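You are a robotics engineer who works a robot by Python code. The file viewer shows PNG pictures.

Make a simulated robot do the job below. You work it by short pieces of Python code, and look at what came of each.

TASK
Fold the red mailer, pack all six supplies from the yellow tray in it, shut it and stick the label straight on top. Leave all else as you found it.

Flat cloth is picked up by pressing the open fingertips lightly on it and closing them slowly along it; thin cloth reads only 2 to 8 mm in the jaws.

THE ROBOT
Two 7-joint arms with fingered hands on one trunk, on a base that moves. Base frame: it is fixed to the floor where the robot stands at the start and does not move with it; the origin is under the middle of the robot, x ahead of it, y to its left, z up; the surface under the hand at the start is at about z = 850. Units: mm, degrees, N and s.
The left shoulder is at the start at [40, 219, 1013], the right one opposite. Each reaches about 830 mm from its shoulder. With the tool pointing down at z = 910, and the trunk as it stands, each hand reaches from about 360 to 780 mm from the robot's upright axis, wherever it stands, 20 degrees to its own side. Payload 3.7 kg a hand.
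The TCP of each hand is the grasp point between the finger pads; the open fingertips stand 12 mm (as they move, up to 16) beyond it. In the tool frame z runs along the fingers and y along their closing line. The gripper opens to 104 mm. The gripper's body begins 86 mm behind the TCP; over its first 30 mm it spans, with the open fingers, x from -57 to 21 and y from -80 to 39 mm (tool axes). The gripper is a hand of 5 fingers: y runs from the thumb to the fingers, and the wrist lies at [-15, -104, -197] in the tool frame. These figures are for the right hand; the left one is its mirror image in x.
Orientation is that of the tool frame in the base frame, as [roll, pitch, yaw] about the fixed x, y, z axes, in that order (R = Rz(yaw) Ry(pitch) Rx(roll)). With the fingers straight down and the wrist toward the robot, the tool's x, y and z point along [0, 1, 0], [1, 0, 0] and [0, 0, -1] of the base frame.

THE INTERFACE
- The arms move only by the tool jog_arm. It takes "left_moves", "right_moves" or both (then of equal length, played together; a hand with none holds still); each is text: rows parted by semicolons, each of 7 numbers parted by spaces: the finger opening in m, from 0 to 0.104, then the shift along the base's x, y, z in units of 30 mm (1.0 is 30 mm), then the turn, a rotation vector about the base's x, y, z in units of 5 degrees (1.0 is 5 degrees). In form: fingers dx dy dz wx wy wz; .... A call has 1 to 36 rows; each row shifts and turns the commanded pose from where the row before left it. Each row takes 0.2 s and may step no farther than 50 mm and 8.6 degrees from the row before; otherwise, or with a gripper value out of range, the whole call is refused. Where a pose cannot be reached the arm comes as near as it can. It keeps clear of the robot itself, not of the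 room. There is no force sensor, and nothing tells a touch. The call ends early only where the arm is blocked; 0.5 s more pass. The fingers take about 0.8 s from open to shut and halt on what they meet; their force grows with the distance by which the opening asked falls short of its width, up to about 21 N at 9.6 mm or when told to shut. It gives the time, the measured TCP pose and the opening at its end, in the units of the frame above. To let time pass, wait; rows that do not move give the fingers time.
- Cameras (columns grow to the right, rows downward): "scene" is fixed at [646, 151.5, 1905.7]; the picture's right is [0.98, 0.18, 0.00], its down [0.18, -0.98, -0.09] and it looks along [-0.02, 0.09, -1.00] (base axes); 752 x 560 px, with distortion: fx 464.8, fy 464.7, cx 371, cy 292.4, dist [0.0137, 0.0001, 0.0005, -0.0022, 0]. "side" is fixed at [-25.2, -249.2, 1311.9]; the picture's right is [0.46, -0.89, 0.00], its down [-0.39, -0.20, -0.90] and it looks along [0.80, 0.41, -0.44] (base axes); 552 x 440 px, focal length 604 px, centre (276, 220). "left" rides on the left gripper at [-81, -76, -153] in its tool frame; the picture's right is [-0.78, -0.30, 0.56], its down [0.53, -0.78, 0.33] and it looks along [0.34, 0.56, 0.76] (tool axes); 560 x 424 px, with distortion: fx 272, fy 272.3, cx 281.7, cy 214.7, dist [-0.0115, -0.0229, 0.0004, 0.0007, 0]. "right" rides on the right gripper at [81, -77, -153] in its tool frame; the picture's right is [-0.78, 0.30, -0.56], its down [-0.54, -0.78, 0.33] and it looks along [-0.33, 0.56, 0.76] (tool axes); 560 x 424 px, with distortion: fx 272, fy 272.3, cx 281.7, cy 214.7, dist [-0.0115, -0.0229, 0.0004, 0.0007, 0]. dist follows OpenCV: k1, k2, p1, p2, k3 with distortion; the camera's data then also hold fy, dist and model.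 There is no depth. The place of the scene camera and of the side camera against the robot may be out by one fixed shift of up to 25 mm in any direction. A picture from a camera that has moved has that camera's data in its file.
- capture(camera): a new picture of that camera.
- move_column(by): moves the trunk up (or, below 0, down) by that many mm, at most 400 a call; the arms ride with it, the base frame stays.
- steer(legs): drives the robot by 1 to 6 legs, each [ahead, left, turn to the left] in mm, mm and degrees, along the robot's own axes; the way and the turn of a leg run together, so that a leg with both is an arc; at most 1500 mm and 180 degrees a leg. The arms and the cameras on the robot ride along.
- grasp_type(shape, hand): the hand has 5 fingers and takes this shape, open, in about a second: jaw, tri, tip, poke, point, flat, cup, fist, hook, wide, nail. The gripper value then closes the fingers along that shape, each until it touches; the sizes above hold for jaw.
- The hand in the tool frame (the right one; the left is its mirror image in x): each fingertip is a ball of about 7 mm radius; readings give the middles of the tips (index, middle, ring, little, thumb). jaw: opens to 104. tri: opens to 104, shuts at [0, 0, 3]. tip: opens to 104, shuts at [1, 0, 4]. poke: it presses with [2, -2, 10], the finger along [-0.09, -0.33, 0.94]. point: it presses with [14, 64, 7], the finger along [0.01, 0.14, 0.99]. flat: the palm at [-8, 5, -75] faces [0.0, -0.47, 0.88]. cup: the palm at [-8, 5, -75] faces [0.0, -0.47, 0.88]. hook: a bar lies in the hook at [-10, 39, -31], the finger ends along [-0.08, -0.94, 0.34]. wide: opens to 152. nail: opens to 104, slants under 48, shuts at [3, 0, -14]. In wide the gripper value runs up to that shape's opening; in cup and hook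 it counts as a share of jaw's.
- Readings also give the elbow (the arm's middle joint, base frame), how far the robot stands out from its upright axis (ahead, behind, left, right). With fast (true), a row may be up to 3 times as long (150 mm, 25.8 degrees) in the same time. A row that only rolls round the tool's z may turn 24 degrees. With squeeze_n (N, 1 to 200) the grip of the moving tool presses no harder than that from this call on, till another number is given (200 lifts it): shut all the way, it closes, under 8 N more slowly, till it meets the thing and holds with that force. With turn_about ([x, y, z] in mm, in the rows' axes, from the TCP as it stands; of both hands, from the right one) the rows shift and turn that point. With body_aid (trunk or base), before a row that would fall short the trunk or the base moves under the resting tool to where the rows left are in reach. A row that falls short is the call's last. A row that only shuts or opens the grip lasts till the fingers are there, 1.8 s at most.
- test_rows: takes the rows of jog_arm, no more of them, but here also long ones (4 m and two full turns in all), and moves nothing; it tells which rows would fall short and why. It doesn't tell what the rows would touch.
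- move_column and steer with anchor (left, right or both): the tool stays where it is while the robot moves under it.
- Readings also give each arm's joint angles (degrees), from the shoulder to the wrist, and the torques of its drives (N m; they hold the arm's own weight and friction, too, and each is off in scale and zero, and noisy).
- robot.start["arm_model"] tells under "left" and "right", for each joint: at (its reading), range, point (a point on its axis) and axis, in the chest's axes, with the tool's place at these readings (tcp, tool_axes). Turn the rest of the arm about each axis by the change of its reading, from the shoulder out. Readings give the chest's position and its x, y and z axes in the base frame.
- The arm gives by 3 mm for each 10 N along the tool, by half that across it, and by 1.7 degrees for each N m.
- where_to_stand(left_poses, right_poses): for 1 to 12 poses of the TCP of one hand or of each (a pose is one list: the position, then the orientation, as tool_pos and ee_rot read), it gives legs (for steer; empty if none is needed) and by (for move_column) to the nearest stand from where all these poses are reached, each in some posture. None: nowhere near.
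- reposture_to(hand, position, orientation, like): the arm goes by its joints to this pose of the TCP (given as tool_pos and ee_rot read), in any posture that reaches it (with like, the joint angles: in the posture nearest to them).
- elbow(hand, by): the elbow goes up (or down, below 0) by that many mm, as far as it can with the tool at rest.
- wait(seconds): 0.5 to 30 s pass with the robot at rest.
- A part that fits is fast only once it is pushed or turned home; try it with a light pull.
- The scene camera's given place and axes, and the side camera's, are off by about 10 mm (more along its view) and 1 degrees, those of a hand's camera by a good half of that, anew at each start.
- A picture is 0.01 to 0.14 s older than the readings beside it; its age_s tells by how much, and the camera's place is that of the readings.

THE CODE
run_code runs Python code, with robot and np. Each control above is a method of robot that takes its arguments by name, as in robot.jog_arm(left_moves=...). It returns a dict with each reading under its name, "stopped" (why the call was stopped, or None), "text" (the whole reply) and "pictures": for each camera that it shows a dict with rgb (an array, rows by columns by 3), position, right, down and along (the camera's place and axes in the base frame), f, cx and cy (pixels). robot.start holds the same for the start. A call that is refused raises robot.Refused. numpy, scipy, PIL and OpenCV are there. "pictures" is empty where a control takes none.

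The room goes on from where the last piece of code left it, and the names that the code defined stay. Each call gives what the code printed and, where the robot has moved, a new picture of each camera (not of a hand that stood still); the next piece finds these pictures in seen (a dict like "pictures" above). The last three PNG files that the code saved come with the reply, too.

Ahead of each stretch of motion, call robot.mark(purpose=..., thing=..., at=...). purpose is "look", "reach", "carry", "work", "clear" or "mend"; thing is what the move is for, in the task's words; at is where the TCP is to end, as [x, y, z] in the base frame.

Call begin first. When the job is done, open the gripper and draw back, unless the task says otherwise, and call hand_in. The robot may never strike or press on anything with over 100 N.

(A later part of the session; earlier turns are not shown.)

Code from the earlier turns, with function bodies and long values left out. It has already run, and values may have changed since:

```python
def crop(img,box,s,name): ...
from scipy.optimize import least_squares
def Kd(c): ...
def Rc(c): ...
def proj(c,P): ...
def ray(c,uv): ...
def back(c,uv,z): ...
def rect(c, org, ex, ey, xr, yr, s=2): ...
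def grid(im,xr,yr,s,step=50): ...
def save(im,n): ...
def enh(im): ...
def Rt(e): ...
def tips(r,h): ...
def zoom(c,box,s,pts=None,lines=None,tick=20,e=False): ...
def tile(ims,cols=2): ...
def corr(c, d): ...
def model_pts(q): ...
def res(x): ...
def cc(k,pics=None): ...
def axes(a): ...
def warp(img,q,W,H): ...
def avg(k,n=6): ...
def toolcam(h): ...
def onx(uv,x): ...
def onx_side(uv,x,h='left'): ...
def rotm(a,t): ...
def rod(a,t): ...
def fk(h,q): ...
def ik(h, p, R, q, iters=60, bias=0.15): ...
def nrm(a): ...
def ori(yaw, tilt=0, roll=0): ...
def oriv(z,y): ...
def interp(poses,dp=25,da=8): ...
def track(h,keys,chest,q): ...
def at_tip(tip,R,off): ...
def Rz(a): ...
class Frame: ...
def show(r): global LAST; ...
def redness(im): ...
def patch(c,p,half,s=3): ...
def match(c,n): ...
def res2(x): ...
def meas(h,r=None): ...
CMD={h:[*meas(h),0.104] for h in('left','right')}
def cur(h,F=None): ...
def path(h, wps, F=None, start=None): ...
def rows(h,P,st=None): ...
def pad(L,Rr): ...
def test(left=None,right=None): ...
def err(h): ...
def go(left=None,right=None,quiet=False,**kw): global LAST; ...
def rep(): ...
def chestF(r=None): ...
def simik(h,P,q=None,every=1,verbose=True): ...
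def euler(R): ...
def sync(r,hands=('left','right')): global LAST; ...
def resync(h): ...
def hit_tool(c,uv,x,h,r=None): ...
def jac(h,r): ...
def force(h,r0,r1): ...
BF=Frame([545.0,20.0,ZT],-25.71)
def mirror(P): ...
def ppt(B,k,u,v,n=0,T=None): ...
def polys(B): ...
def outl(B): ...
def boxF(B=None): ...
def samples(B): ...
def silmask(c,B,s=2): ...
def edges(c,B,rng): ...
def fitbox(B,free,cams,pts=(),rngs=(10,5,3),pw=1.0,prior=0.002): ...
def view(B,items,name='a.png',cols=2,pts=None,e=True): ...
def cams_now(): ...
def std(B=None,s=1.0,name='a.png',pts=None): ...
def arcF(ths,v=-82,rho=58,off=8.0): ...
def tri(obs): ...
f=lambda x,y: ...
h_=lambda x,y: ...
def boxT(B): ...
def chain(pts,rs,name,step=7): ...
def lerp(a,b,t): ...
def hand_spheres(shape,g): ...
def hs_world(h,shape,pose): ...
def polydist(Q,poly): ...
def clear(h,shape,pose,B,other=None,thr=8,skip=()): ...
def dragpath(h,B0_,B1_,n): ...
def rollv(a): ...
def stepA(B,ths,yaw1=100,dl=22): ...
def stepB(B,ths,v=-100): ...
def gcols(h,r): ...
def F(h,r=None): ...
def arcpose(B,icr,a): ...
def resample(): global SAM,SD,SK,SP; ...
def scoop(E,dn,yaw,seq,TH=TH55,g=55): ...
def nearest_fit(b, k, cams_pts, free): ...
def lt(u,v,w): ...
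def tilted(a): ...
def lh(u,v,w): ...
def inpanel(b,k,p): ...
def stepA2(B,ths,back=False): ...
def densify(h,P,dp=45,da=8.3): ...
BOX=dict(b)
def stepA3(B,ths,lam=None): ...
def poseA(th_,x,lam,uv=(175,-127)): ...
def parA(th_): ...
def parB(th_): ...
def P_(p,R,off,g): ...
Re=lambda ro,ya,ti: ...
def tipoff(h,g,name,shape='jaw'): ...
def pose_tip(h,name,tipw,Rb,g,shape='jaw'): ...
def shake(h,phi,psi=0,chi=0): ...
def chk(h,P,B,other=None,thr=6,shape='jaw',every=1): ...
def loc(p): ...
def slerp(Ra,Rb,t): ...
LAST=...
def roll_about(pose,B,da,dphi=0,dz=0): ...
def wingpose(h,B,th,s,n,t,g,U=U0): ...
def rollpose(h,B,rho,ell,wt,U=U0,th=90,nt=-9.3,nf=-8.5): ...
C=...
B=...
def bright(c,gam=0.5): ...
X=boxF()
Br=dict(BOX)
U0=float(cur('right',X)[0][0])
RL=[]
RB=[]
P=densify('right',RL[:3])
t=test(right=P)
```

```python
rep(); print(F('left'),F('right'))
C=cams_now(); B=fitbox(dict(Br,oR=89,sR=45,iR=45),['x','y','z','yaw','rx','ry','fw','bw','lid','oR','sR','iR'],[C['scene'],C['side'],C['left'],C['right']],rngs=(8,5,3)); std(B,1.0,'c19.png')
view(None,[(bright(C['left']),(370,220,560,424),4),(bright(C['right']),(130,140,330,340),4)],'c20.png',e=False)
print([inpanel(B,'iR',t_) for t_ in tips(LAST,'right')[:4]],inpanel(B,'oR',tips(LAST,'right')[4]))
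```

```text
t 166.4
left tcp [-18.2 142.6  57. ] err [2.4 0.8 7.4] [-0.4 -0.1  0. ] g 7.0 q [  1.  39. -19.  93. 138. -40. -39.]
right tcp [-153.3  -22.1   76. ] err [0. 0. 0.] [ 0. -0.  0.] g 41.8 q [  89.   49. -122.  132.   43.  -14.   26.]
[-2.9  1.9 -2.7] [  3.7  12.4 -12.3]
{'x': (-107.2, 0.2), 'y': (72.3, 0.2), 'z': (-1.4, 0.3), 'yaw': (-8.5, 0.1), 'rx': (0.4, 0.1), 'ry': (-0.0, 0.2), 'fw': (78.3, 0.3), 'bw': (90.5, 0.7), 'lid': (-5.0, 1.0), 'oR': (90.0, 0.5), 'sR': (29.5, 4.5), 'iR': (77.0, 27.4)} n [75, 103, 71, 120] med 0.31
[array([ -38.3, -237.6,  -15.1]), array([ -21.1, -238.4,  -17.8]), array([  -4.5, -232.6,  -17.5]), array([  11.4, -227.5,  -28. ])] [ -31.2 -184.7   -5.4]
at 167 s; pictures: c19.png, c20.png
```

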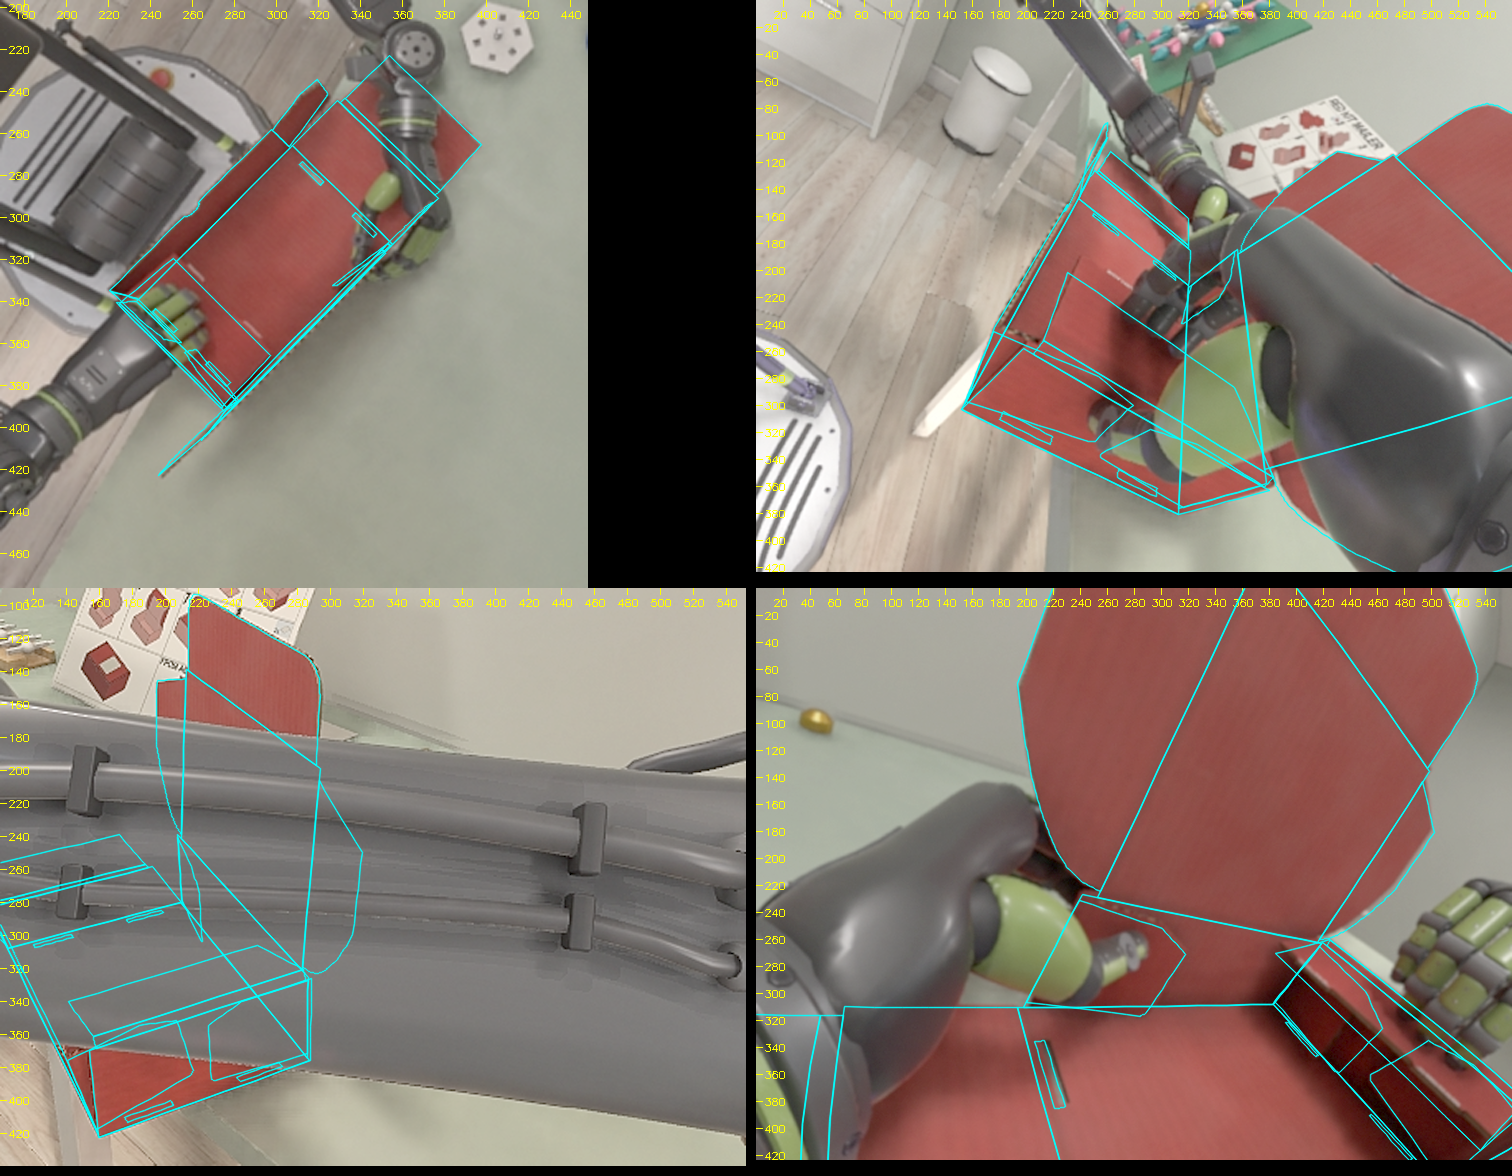

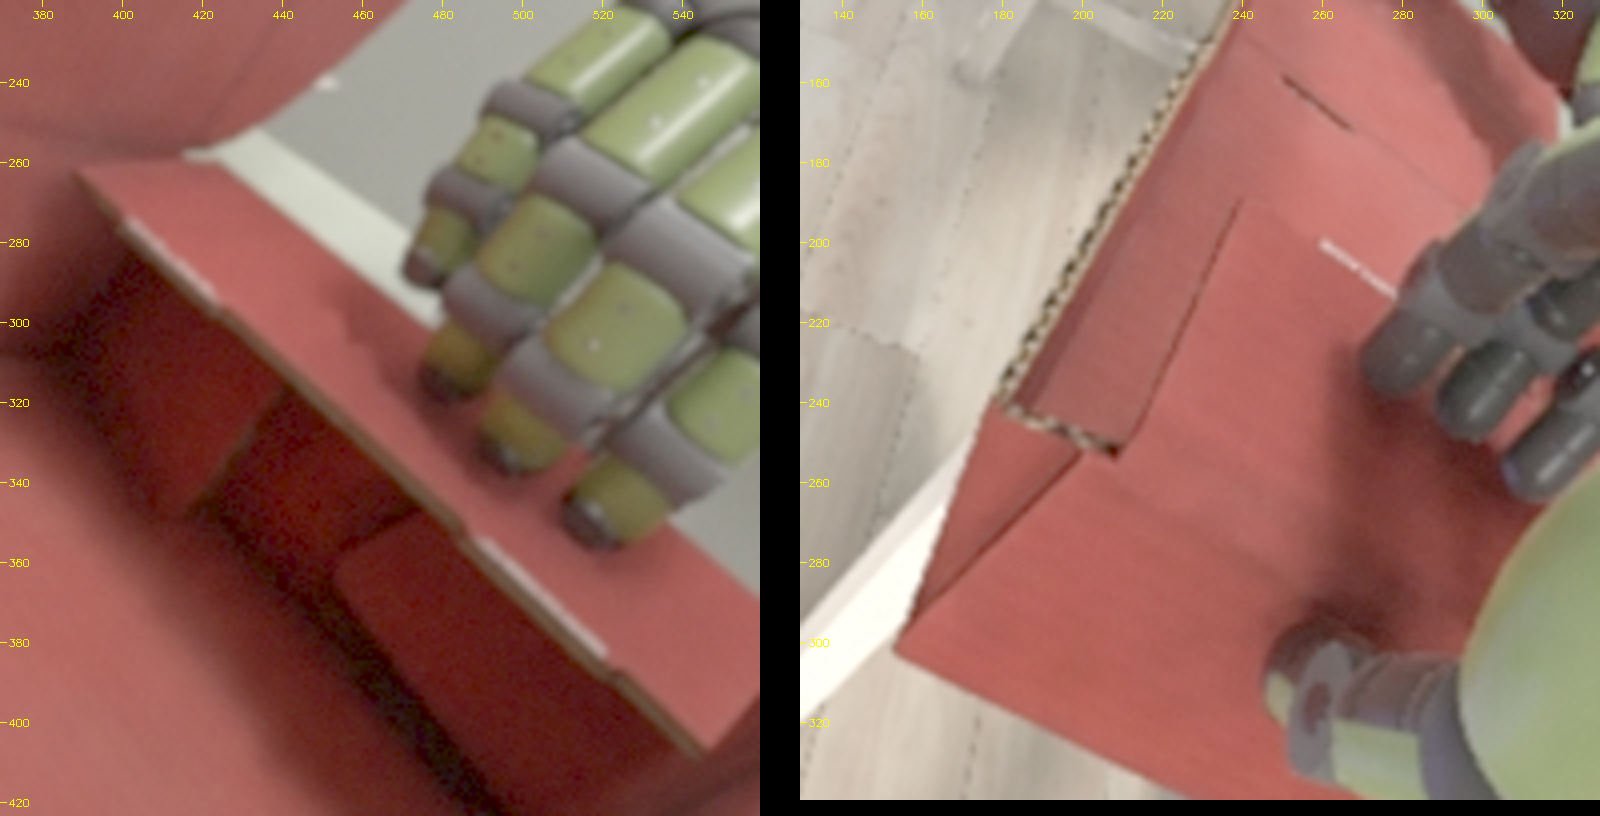

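```python
cl=C['left']; cr=C['right']
view(None,[(bright(cl,0.35),(380,290,500,400),6),(bright(cr,0.6),(170,220,240,290),9)],'c21.png',e=False)
Bq=dict(B,sR=45,iR=52)
for e in (90,95,100,105,110,115,120):
    b=dict(Bq,eBR=e,eFR=e)
    print(e,'back',proj(cl,ppt(b,'eBR',82,-186.8,1.5)).round(1),proj(cl,ppt(b,'eBR',115,-187.6,1.5)).round(1),'front',proj(cl,ppt(b,'eFR',-82,-186.8,1.5)).round(1),proj(cl,ppt(b,'eFR',-100,-187.6,1.5)).round(1),'front top in right cam',proj(cr,ppt(b,'eFR',-143.5,-138,0)).round(1))
for s,i in ((30,65),(45,50),(60,35),(45,55),(45,45),(60,40)):
    b=dict(B,sR=s,iR=i); print(s,i,[proj(cl,ppt(b,'iR',u,-265.6,-1.5)).round(1) for u in (71,-71)],proj(cr,ppt(b,'iR',-71,-265.6,-1.5)).round(1),proj(cr,ppt(b,'iR',-73.3,-197.2,-1.5)).round(1),proj(cr,ppt(b,'oR',-77.6,-189.7,-1.5)).round(1), inpanel(b,'iR',tips(LAST,'right')[1]))
```

```text
90 back [432.3 358.5] [454.9 337. ] front [454.5 361.5] [469.7 351.5] front top in right cam [212.2 262.8]
95 back [429.4 359. ] [452.2 337.2] front [452.4 362.8] [467.8 352.7] front top in right cam [213.2 260.1]
100 back [426. 359.] [448.9 336.9] front [450.7 364.8] [466.3 354.6] front top in right cam [213.8 257.4]
105 back [422.1 358.5] [445.1 336.1] front [449.3 367.3] [465.2 357.1] front top in right cam [214.2 254.6]
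110 back [417.8 357.4] [440.7 334.8] front [448.4 370.6] [464.5 360.2] front top in right cam [214.3 251.8]
115 back [413.1 355.9] [436. 333.] front [447.9 374.5] [464.4 364.1] front top in right cam [214.1 249. ]
120 back [408.1 353.8] [430.8 330.7] front [447.8 379.1] [464.7 368.7] front top in right cam [213.6 246.3]
30 65 [array([391.8, 258.1]), array([552.3, 401.8])] [242.  187.7] [214.1 250.1] [196.9 260.1] [ -21.1 -241.    -9.3]
45 50 [array([390.2, 258.9]), array([550.6, 403.7])] [241.7 187.4] [214. 249.] [196.9 260.1] [ -21.1 -239.4  -10.3]
60 35 [array([388.5, 260.1]), array([548.5, 405.8])] [240.9 187.7] [213.3 248.7] [196.9 260.1] [ -21.1 -238.1  -11.8]
45 55 [array([386.8, 263.8]), array([543.9, 409.7])] [237.2 192.4] [214.  248.8] [196.9 260.1] [ -21.1 -238.3  -14. ]
45 45 [array([393.8, 253.9]), array([557.5, 397.3])] [246.1 182.6] [213.9 249.1] [196.9 260.1] [ -21.1 -240.1   -6.6]
60 40 [array([385.2, 265. ]), array([541.8, 411.8])] [236.5 192.7] [213.3 248.5] [196.9 260.1] [ -21.1 -236.9  -15.3]
at 167 s; pictures: c21.png
```

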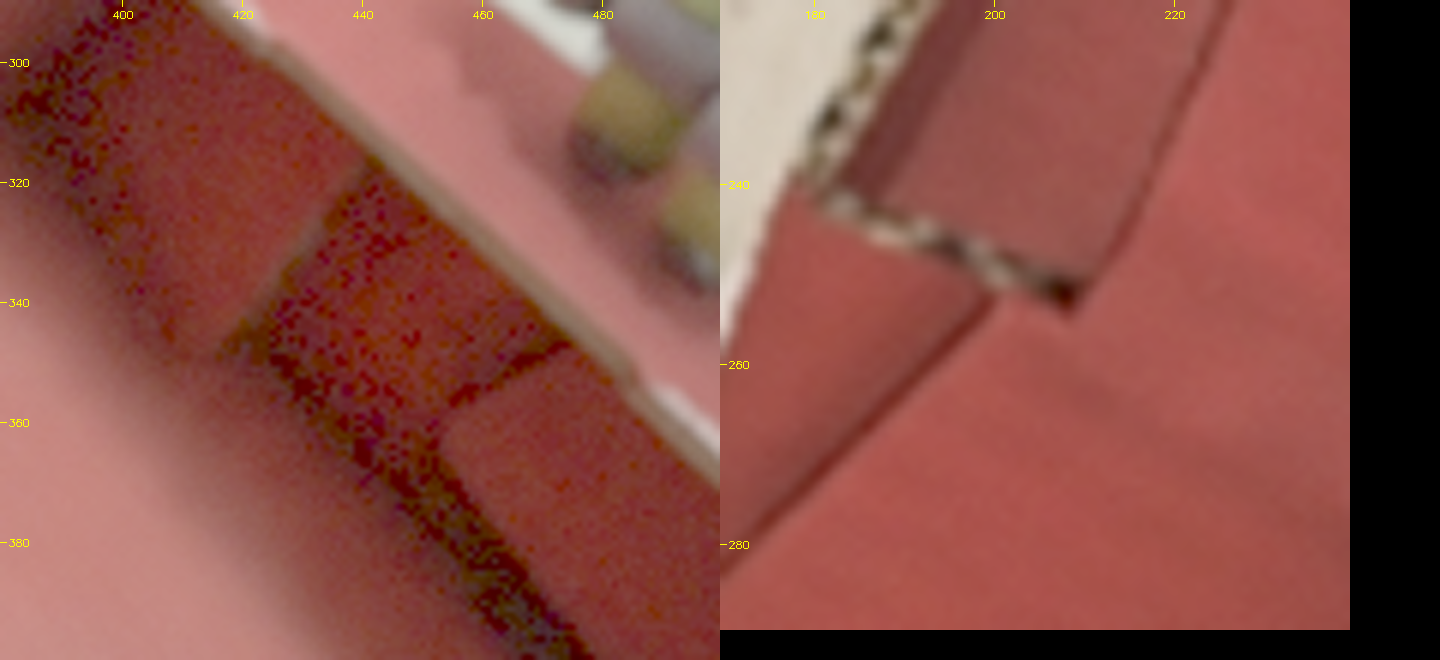

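```python
BOX.update({k:B[k] for k in ('x','y','yaw','fw')}); BOX.update(bw=88.5,lid=-2,oR=94,sR=45,iR=50); X=boxF(); Br=dict(BOX)
CMD['right'][2]=0.042
print(X.l(tips(LAST,'right')).round(1), cur('right',X))
U0=float(cur('right',X)[0][0])
P=[]
for rho,ell,wt,nt,th in [(88,38,58,-9,90),(76,38,50,-9,86),(68,38,46,-9,85)]:
    p,b,t,g=rollpose('right',Br,rho,ell,wt,U=U0,nt=nt,th=th); P.append(p); print(round(t),round(g),X.l(p[0]).round(1),X.l(ppt(b,'iR',U0+11,-197.2-ell,-8.5)).round(1))
P=densify('right',P); t=test(right=P)
if 'every row is in reach' in t:
    robot.mark(purpose='mend',thing='right inner wall of the red mailer',at=list(P[-1][0].round()))
    go(right=P); print(F('left'),F('right'))
    C=cams_now(); B=fitbox(dict(Br,oR=86,sR=35,iR=35,eBR=92,eFR=86),['x','y','yaw','fw','bw','lid','oR','iR'],[C['scene'],C['side'],C['left'],C['right']],rngs=(8,5,3)); std(B,1.0,'c22.png')
    view(None,[(bright(C['left']),(370,220,560,424),4),(bright(C['right']),(130,140,330,340),4)],'c23.png',e=False)
```

```text
[[ -38.4  -72.6   80. ]
 [ -21.1  -71.1   82.4]
 [  -4.5  -76.7   83.7]
 [  11.3  -78.8   95.3]
 [ -31.2 -124.7   65.1]] (array([ -31.67, -100.11,   76.  ]), array([[-1.  , -0.02,  0.01],
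       [-0.01,  0.95,  0.3 ],
       [-0.01,  0.3 , -0.95]]), 42.0)
28 44 [ -31.7 -103.3   77.2] [-20.7 -75.9  87.6]
46 51 [ -31.7 -111.1   77.6] [-20.7 -86.   98.3]
55 55 [ -31.7 -114.5   77.7] [-20.7 -91.3 103.5]
6 rows: every row is in reach
right fingertips at the last pose, as now bent (base frame): [[394.0, 75.0, 946.0], [409.0, 66.0, 948.0], [419.0, 52.0, 946.0], [427.0, 36.0, 954.0], [381.0, 45.0, 902.0]]
t 168.3
left tcp [-18.3 142.8  57. ] err [2.3 1.  7.4] [-0.4 -0.1  0. ] g 7.1 q [  1.  39. -19.  93. 138. -40. -39.]
right tcp [-155.2  -36.3   75.8] err [ 0.2 -0.1 -1.9] [-0.1  0.1  0.4] g 56.2 q [  59.   59. -111.  116.   33.   35.   14.]
[ 0.6 -1.4 -3.5] [ 0.4  3.3 -2.6]
{'x': (-108.3, 0.1), 'y': (70.7, 0.2), 'yaw': (-8.4, 0.1), 'fw': (79.9, 0.5), 'bw': (87.3, 0.4), 'lid': (-0.3, 0.6), 'oR': (83.4, 0.4), 'iR': (37.7, 0.5)} n [124, 110, 55, 167] med 0.61
at 168 s; pictures: scene, right, side, c22.png, c23.png
```

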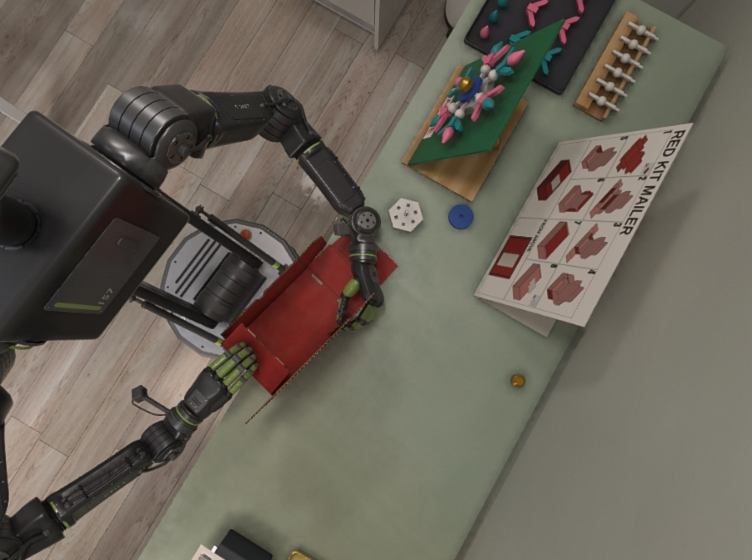

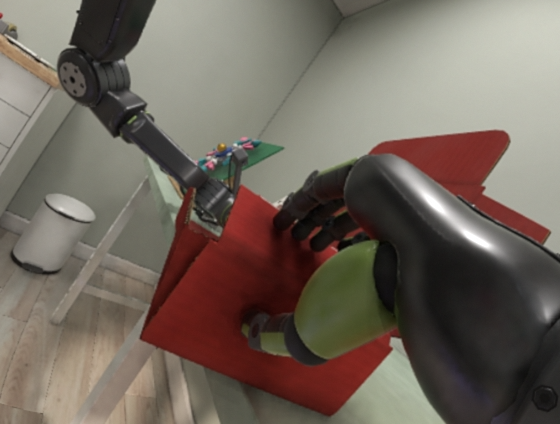

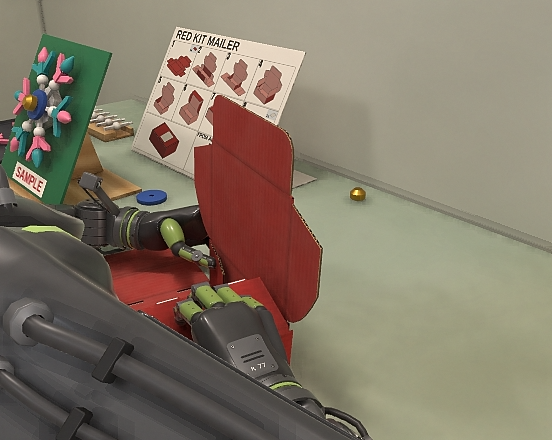

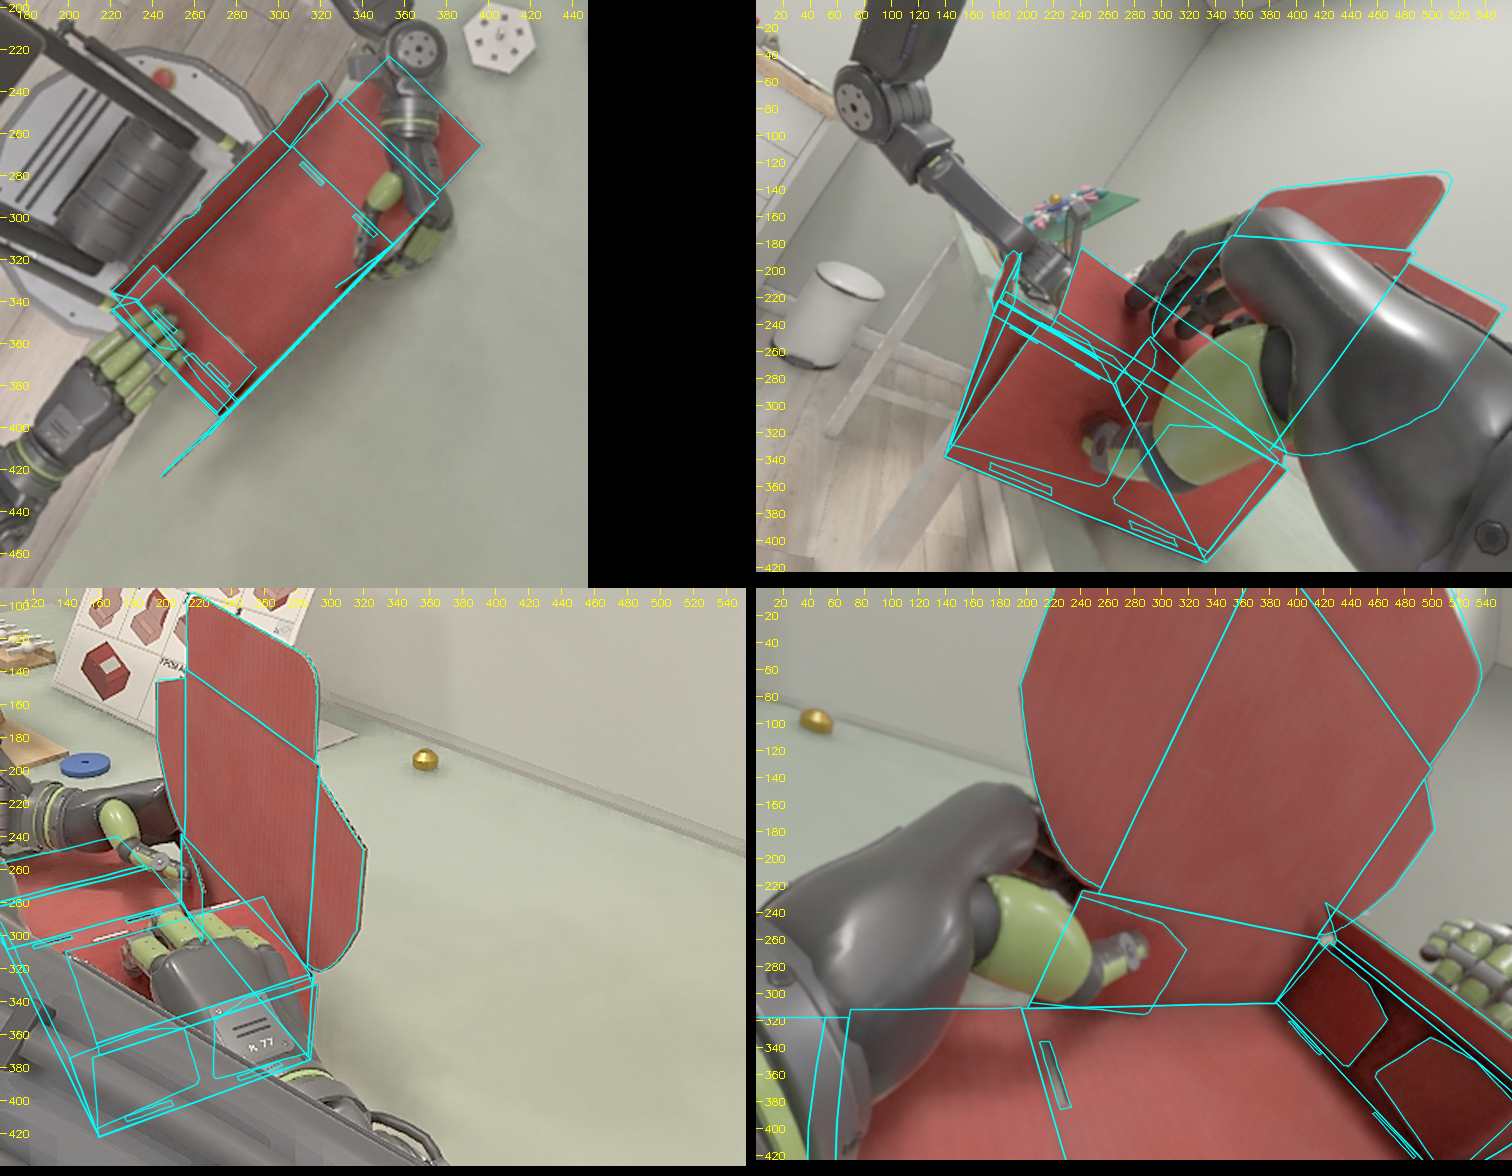

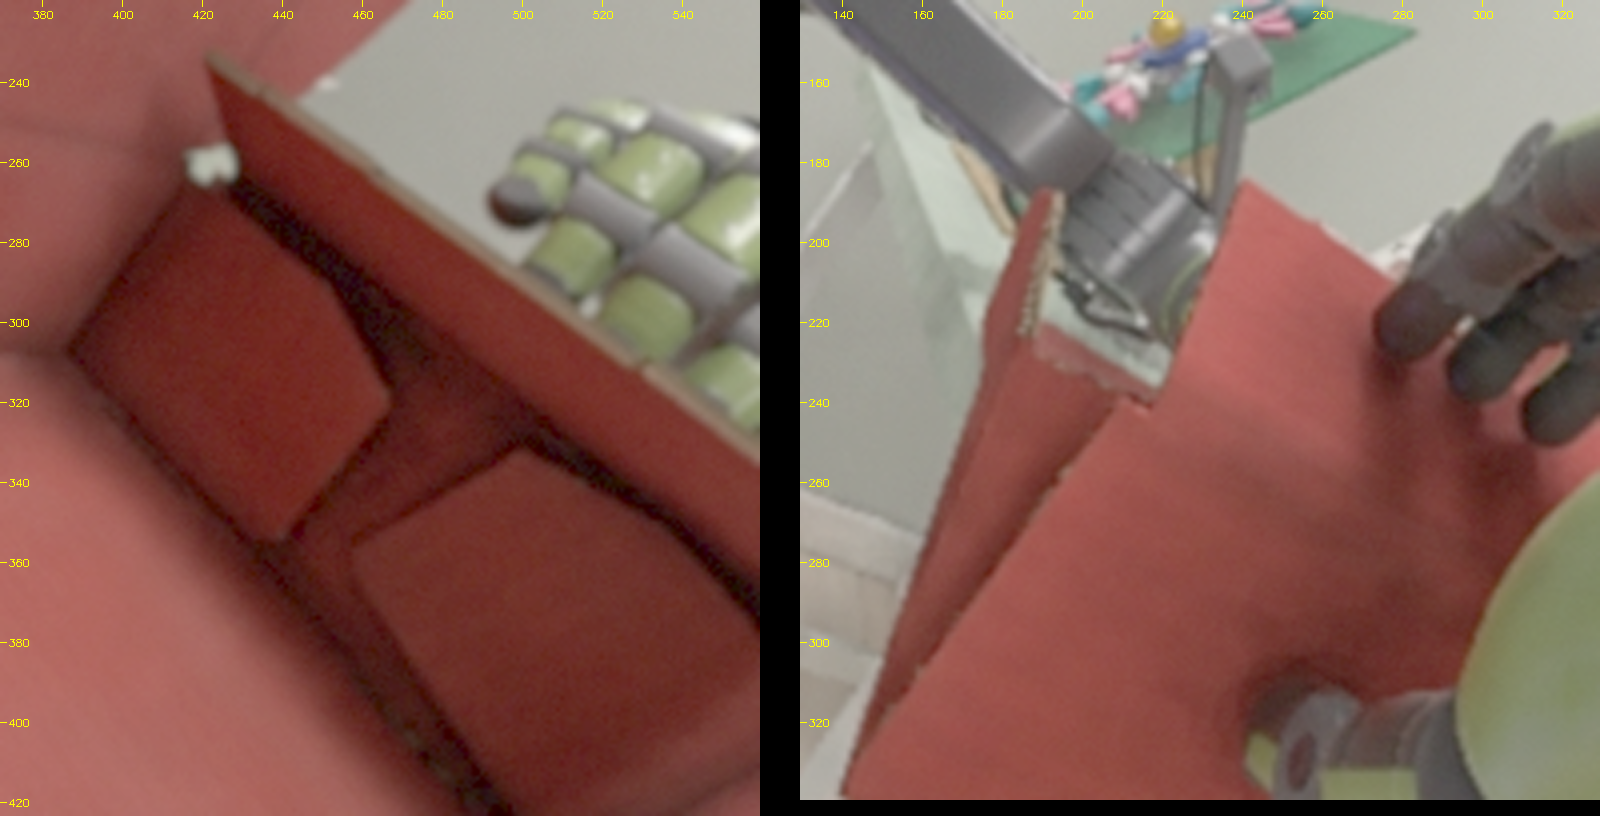

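```python
BOX.update({k:B[k] for k in ('x','y','yaw','fw','bw','lid','oR','sR','iR')}); BOX.update(eBR=91,eFR=84); X=boxF(); Br=dict(BOX)
tp=tips(LAST,'right'); print([inpanel(Br,'iR',t_) for t_ in tp[:3]],inpanel(Br,'oR',tp[4]))
U0=float(cur('right',X)[0][0])
RL=[]
for rho,ell,wt,nt,th in [(86,39,45,-9.5,84),(100,40,43,-9.5,84.5),(113,41,41,-9.5,85),(126,42,38,-9.5,86),(140,43,35,-9.5,87.5),(154,44,32,-9.5,88.5),(166,44,30,-9.5,89),(176,44,28,-9.3,90)]:
    p,b,t,g=rollpose('right',Br,rho,ell,wt,U=U0,nt=nt,th=th); RL.append(p); print(rho,round(t),round(g),X.l(p[0]).round(1))
P=densify('right',RL[:4]); t=test(right=P)
if 'every row is in reach' in t:
    robot.mark(purpose='work',thing='right inner wall of the red mailer',at=list(P[-1][0].round()))
    go(right=P); print(F('left'),F('right'))
    C=cams_now(); B=fitbox(dict(Br,oR=86,sR=55,iR=68),['x','y','yaw','fw','bw','lid','oR','iR'],[C['scene'],C['side'],C['left'],C['right']],rngs=(8,5,3)); std(B,1.0,'c24.png')
    view(None,[(bright(C['left']),(370,220,560,424),4),(bright(C['right']),(130,140,330,340),4)],'c25.png',e=False)
```

```text
[array([ -37.1, -238.5,   -7.3]), array([ -19.7, -239.9,   -7.7]), array([  -3.6, -235.6,  -10. ])] [ -30.6 -163.    -7.7]
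86 45 53 [ -31.  -111.3   72.3]
100 37 51 [ -31.  -108.    66.5]
113 29 47 [ -31.  -106.1   60.5]
126 23 43 [ -31.  -105.1   53.7]
140 15 37 [ -31.  -105.2   46.5]
154 8 29 [ -31.  -107.4   40.1]
166 3 21 [ -31.  -110.6   36.2]
176 0 13 [ -31.  -113.4   33.3]
5 rows: every row is in reach
right fingertips at the last pose, as now bent (base frame): [[407.0, 94.0, 912.0], [422.0, 85.0, 912.0], [434.0, 74.0, 915.0], [445.0, 63.0, 927.0], [375.0, 36.0, 886.0]]
t 169.8
left tcp [-18.5 142.9  57. ] err [2.  1.1 7.4] [-0.5 -0.1  0. ] g 6.7 q [  1.  39. -19.  93. 138. -40. -39.]
right tcp [-154.9  -26.5   57.9] err [-0.6  2.2  4.2] [ 0.3 -0.2  0.3] g 42.2 q [  82.   52. -121.  129.   35.   -6.   26.]
[-0.6 -0.1 -3.3] [  1.7   5.4 -14.8]
{'x': (-107.3, 0.2), 'y': (72.5, 0.2), 'yaw': (-8.5, 0.1), 'fw': (79.9, 0.3), 'bw': (88.8, 0.5), 'lid': (-2.0, 0.7), 'oR': (89.2, 0.5), 'iR': (80.8, 37.6)} n [65, 72, 71, 145] med 0.59
at 170 s; pictures: scene, right, side, c24.png, c25.png
```

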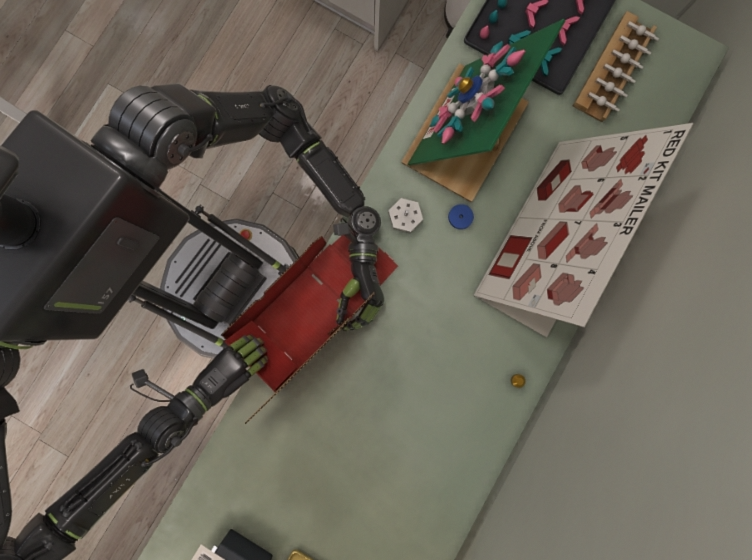

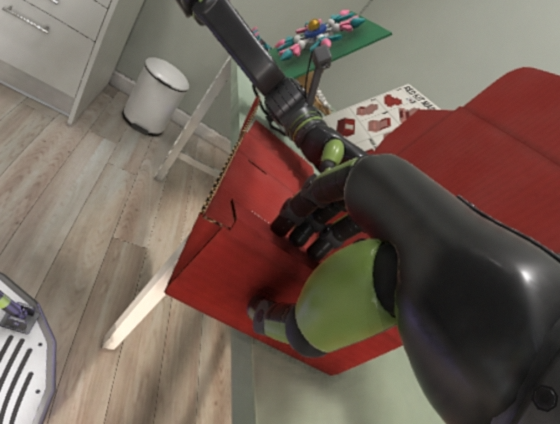

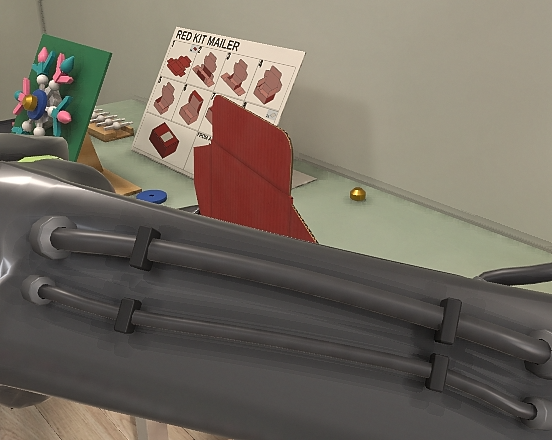

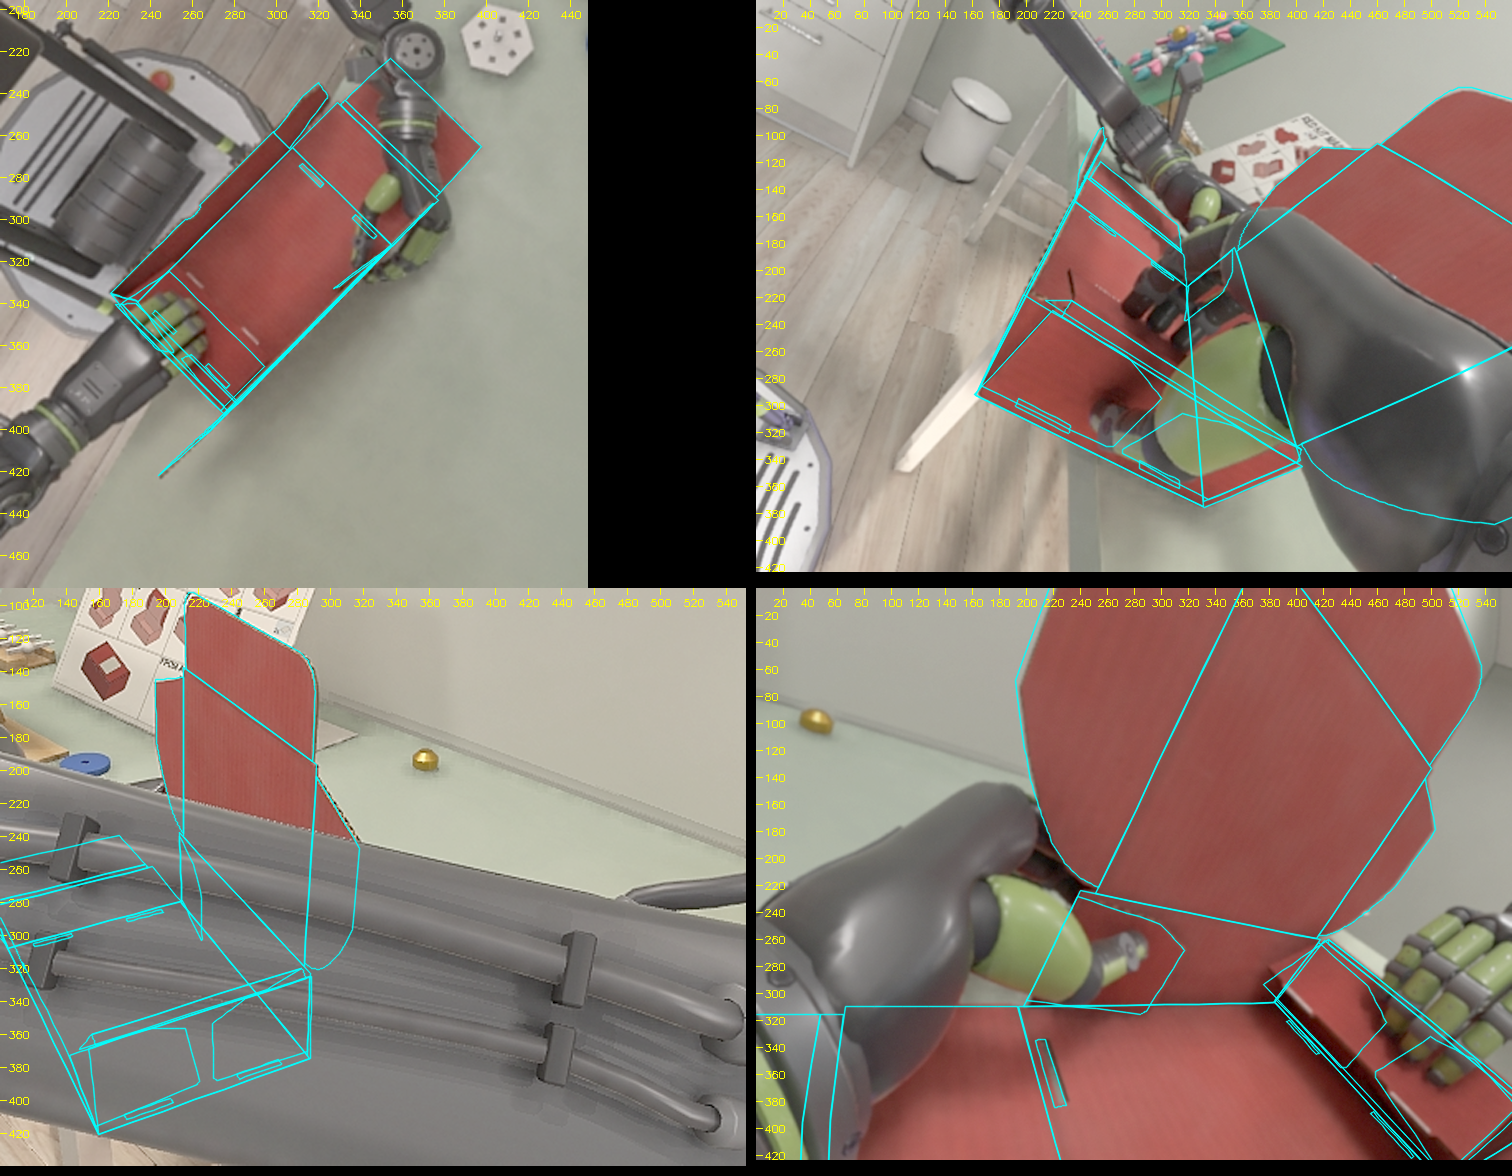

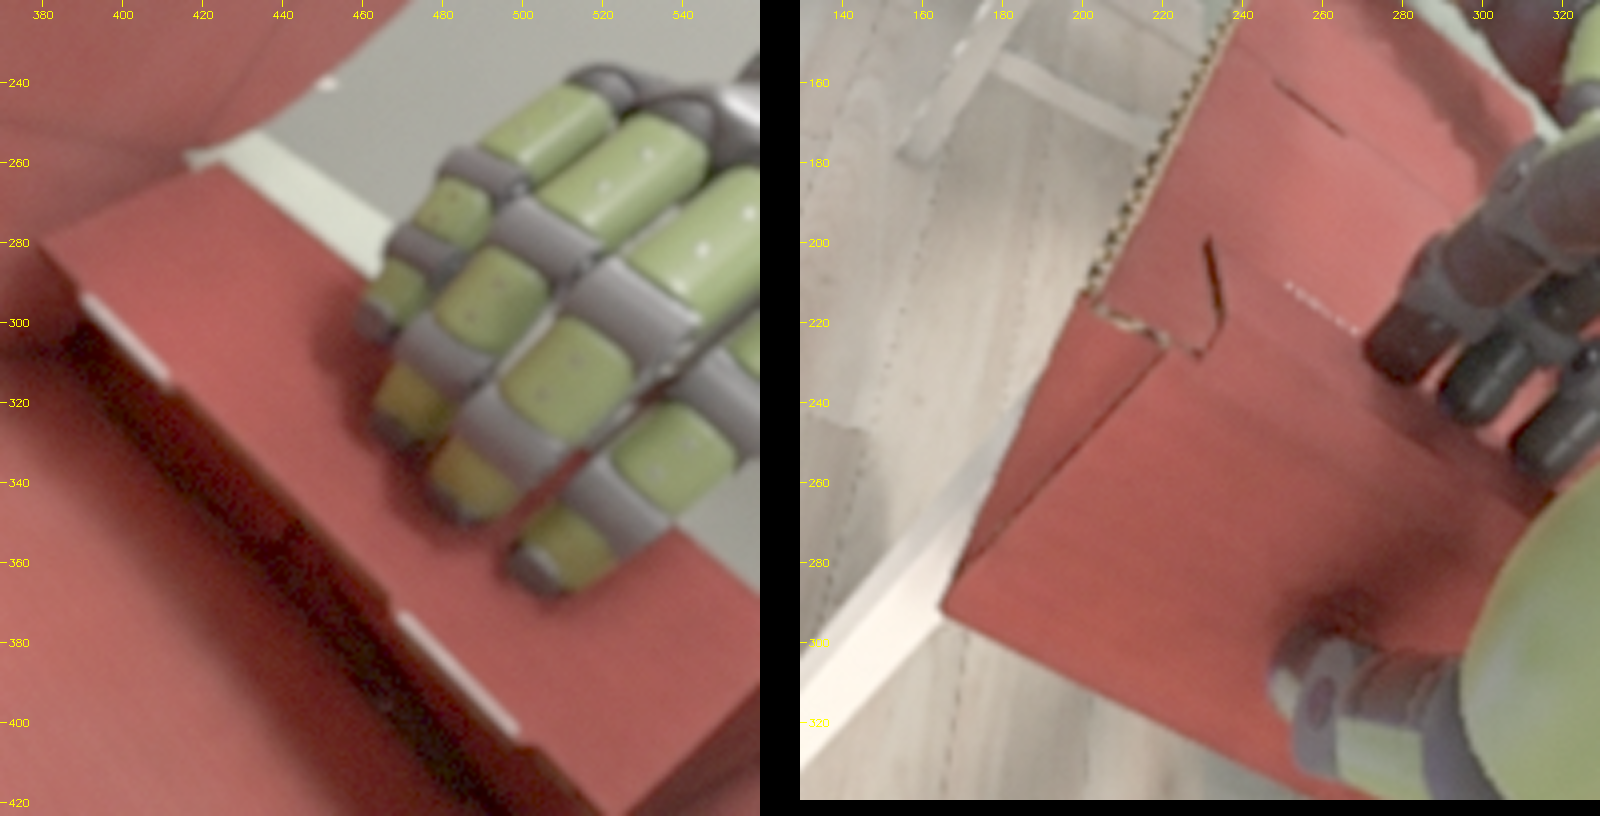

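```python
cl=C['left']; cr=C['right']
def fitpts(B,free,pts,prior=0.01):
    x0=np.array([B[k] for k in free],float)
    def f(x):
        b=dict(B); b.update(zip(free,x)); T=boxT(b)
        return np.concatenate([proj(c,ppt(b,k,u,v,n,T))-q for c,k,u,v,n,q in pts]+[(x-x0)*prior])
    s=least_squares(f,x0); b=dict(B); b.update(zip(free,s.x)); print({k:round(float(b[k]),1) for k in free},s.fun[:-len(free)].round(1)); return b
pts=[(cr,'base',-78.5,-120,-1.5,(165,291)),(cr,'oR',-77.6,-189.7,-1.5,(221,227)),(cr,'sR',-73.3,-189.7,-1.5,(229,229.5)),(cr,'sR',-73.3,-197.2,-1.5,(235.5,220)),(cr,'iR',-71,-265.6,-1.5,(232,199)),
     (cr,'fw',-147.7,-115.7,-1.5,(199.5,212)),(cr,'oR',77.6,-118.8,-1.5,(331,375)),(cl,'iR',71,-265.6,-1.5,(379,281)),(cl,'iR',73.3,-197.2,-1.5,(420,261)),(cl,'iR',-55,-269,-1.5,(499,403)),(cl,'iR',-27,-269,-1.5,(469,373))]
b=fitpts(dict(B,sR=45,iR=70),['x','y','z','fw','oR','sR','iR'],pts)
tp=tips(LAST,'right'); print([inpanel(b,'iR',t_) for t_ in tp[:3]],inpanel(b,'oR',tp[4]))
for e in (85,90,95,100,105): print(e,proj(cr,ppt(dict(b,eFR=e),'eFR',-143.5,-135,0)).round(1), inpanel(b,'iR',ppt(dict(b,eFR=e),'eFR',-142,-164,1.5)),inpanel(b,'sR',ppt(dict(b,eFR=e),'eFR',-142,-164,-1.5)),inpanel(b,'iR',ppt(dict(b,eBR=e),'eBR',142,-164,1.5)))
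```

```text
{'x': -105.8, 'y': 75.9, 'z': -1.5, 'fw': 80.0, 'oR': 91.4, 'sR': 6.6, 'iR': 110.8} [-3.7 -0.   0.3 -0.4 -0.8  1.1  0.8  1.3 -0.3 -0.7  0.2 -0.3 -0.2 -1.5 -1.3 -2.6  3.6 -4.   0.8  3.1 -3.6 -2.2]
[array([ -39.6, -234.5,   -5.9]), array([ -22.5, -235.4,   -7.5]), array([  -6.2, -230.1,   -7.1])] [ -33.4 -163.5  -14.5]
85 [231.7 235.3] [ -40.9 -198.     6.5] [ -41.2 -190.3   -4.5] [  30.3 -201.1   12.1]
90 [232.4 233.4] [ -40.8 -201.7    4.5] [ -40.8 -191.    -0.3] [  30.2 -204.8   10.1]
95 [232.9 231.4] [ -41.2 -205.5    2.5] [ -40.9 -191.6    3.9] [  30.5 -208.5    8.1]
100 [233.2 229.3] [ -41.8 -209.2    0.6] [ -41.3 -192.1    8. ] [  31.2 -212.2    6.1]
105 [233.2 227.2] [ -42.9 -212.8   -1.2] [ -42.1 -192.5   12.1] [  32.3 -215.8    4.2]
at 170 s; pictures: none, as the robot has not moved
```

```python
BOX.update({k:B[k] for k in ('x','y','yaw','fw','bw','lid')}); BOX.update(y=73,oR=90,sR=15,iR=102,eFR=97,eBR=93); X=boxF()
B3=dict(BOX,x=BOX['x']+85,bw=78,eBL=98); X3=boxF(B3)
print('edge',[X3.l(BF.w([-133.5-0.107*v,v,0])).round() for v in (300,60,-200)])
print(X3.l(BF.w([-411,219,372])).round(),X3.l(BF.w([-411,-219,372])).round())
for yaw in (0,-15):
  for roll in (0,15,25):
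    R=ori(yaw,8,-roll); 
    p=np.array([-24,110,78.])
    print(yaw,roll,R[:,2].round(2),end=' ')
    simik('left',[(X3.w(p),X3.R@R,0.1)],q=[20,55,-40,120,100,-50,-30])
    r=robot.where_to_stand(left_poses=[list(X3.w(p))+list(euler(X3.R@R))]); print('   ',r['text'][:200])
```

```text
edge [array([-175.,  203.,    0.]), array([-114.,  -30.,    0.]), array([ -48., -283.,    0.])]
[-406.   87.  372.] [-341. -346.  372.]
0 0 [ 0.14  0.   -0.99] 0 [-30. 185.  78.] [ 24.  50. -41. 133.  22. -77.  50.] 0.0 0.0 [-316.  455.  185.] [-157.  219.  259.]
    legs: []
by: 0.0
0 15 [ 0.14 -0.26 -0.96] 0 [-30. 185.  78.] [ 16.  56. -31. 130.  35. -61.  51.] 0.0 0.0 [-348.  475.  197.] [-150.  265.  249.]
    legs: []
by: 0.0
0 25 [ 0.14 -0.42 -0.9 ] 0 [-30. 185.  78.] [ 12.  60. -29. 126.  44. -48.  52.] 0.0 0.0 [-364.  489.  214.] [-146.  294.  235.]
    legs: []
by: 0.0
-15 0 [ 0.13 -0.04 -0.99] 0 [-30. 185.  78.] [ 25.  56. -40. 130.  36. -63.  35.] 0.0 0.0 [-325.  477.  210.] [-144.  251.  259.]
    legs: []
by: 0.0
-15 15 [ 0.07 -0.28 -0.96] 0 [-30. 185.  78.] [ 23.  62. -37. 124.  54. -49.  32.] 0.0 0.0 [-340.  493.  230.] [-125.  294.  249.]
    legs: []
by: 0.0
-15 25 [ 0.03 -0.44 -0.9 ] 0 [-30. 185.  78.] [ 22.  64. -37. 119.  69. -41.  25.] 0.0 0.0 [-346.  500.  240.] [-114.  320.  236.]
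    legs: []
by: 0.0
at 170 s; pictures: scene, side
```

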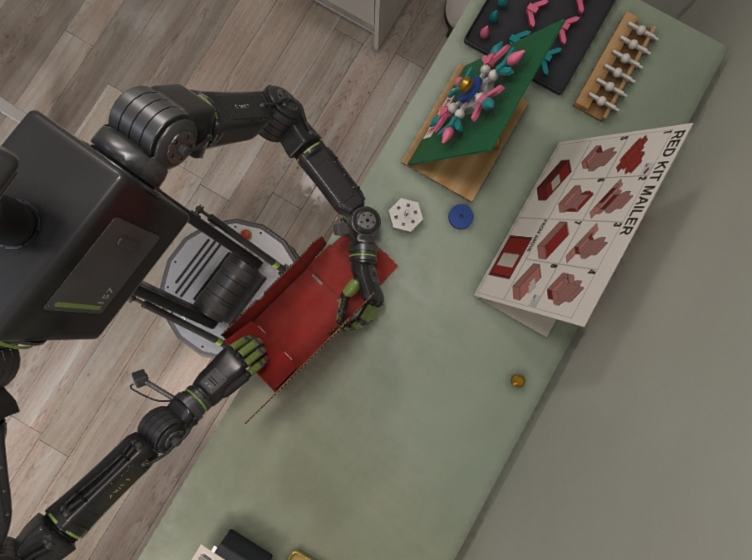

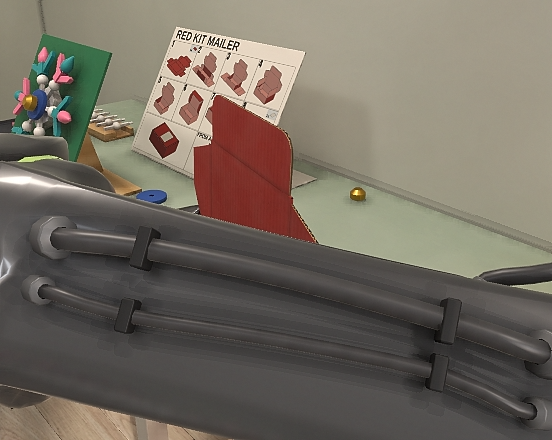

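```python
def shifted(h,d,n,lift=0):
    p,R,g=CMD[h]; return [(p+BF.R@np.array(d,float)*t+[0,0,lift],R,g) for t in n]
ts=[0,0.12,0.35,0.62,0.87,1.0]
PLs=shifted('left',[75,-35,0],ts,3); PRs=shifted('right',[75,-35,0],ts,2.5)
t=test(left=PLs,right=PRs)
if 'every row is in reach' in t:
    robot.mark(purpose='carry',thing='red mailer',at=list(PRs[-1][0].round()))
    go(left=PLs,right=PRs); print(F('left'),F('right'))
    C=cams_now(); B=fitbox(dict(BOX,x=BOX['x']+72,y=BOX['y']-34),['x','y','yaw','fw','bw','lid','oR'],[C['scene'],C['side'],C['left'],C['right']],rngs=(12,8,5,3)); std(B,1.0,'c26.png')
```

```text
6 rows: every row is in reach
left fingertips at the last pose, as now bent (base frame): [[647.0, 85.0, 916.0], [649.0, 89.0, 898.0], [657.0, 96.0, 885.0], [669.0, 105.0, 875.0], [633.0, 98.0, 905.0]]
right fingertips at the last pose, as now bent (base frame): [[456.0, 25.0, 912.0], [471.0, 17.0, 913.0], [482.0, 4.0, 915.0], [493.0, -9.0, 926.0], [432.0, -21.0, 892.0]]
t 172.0
left tcp [ 57.3 108.1  58.8] err [2.8 1.2 6.2] [-0.2  0.1  0.1] g 5.3 q [ 16.  32. -26.  80. 132. -40. -35.]
right tcp [-77.6 -62.2  56.7] err [1.7 1.6 0.5] [-0.1  0.   0.1] g 42.2 q [ 101.   45. -140.  115.   38.   14.   33.]
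[0.3 2.3 1. ] [  4.    5.3 -10.8]
{'x': (-33.2, 0.5), 'y': (34.0, 0.3), 'yaw': (-7.9, 0.1), 'fw': (78.9, 0.4), 'bw': (88.6, 0.8), 'lid': (-3.7, 1.0), 'oR': (89.8, 0.4)} n [110, 2, 63, 89] med 0.55
at 172 s; pictures: scene, right, left, side, c26.png
```

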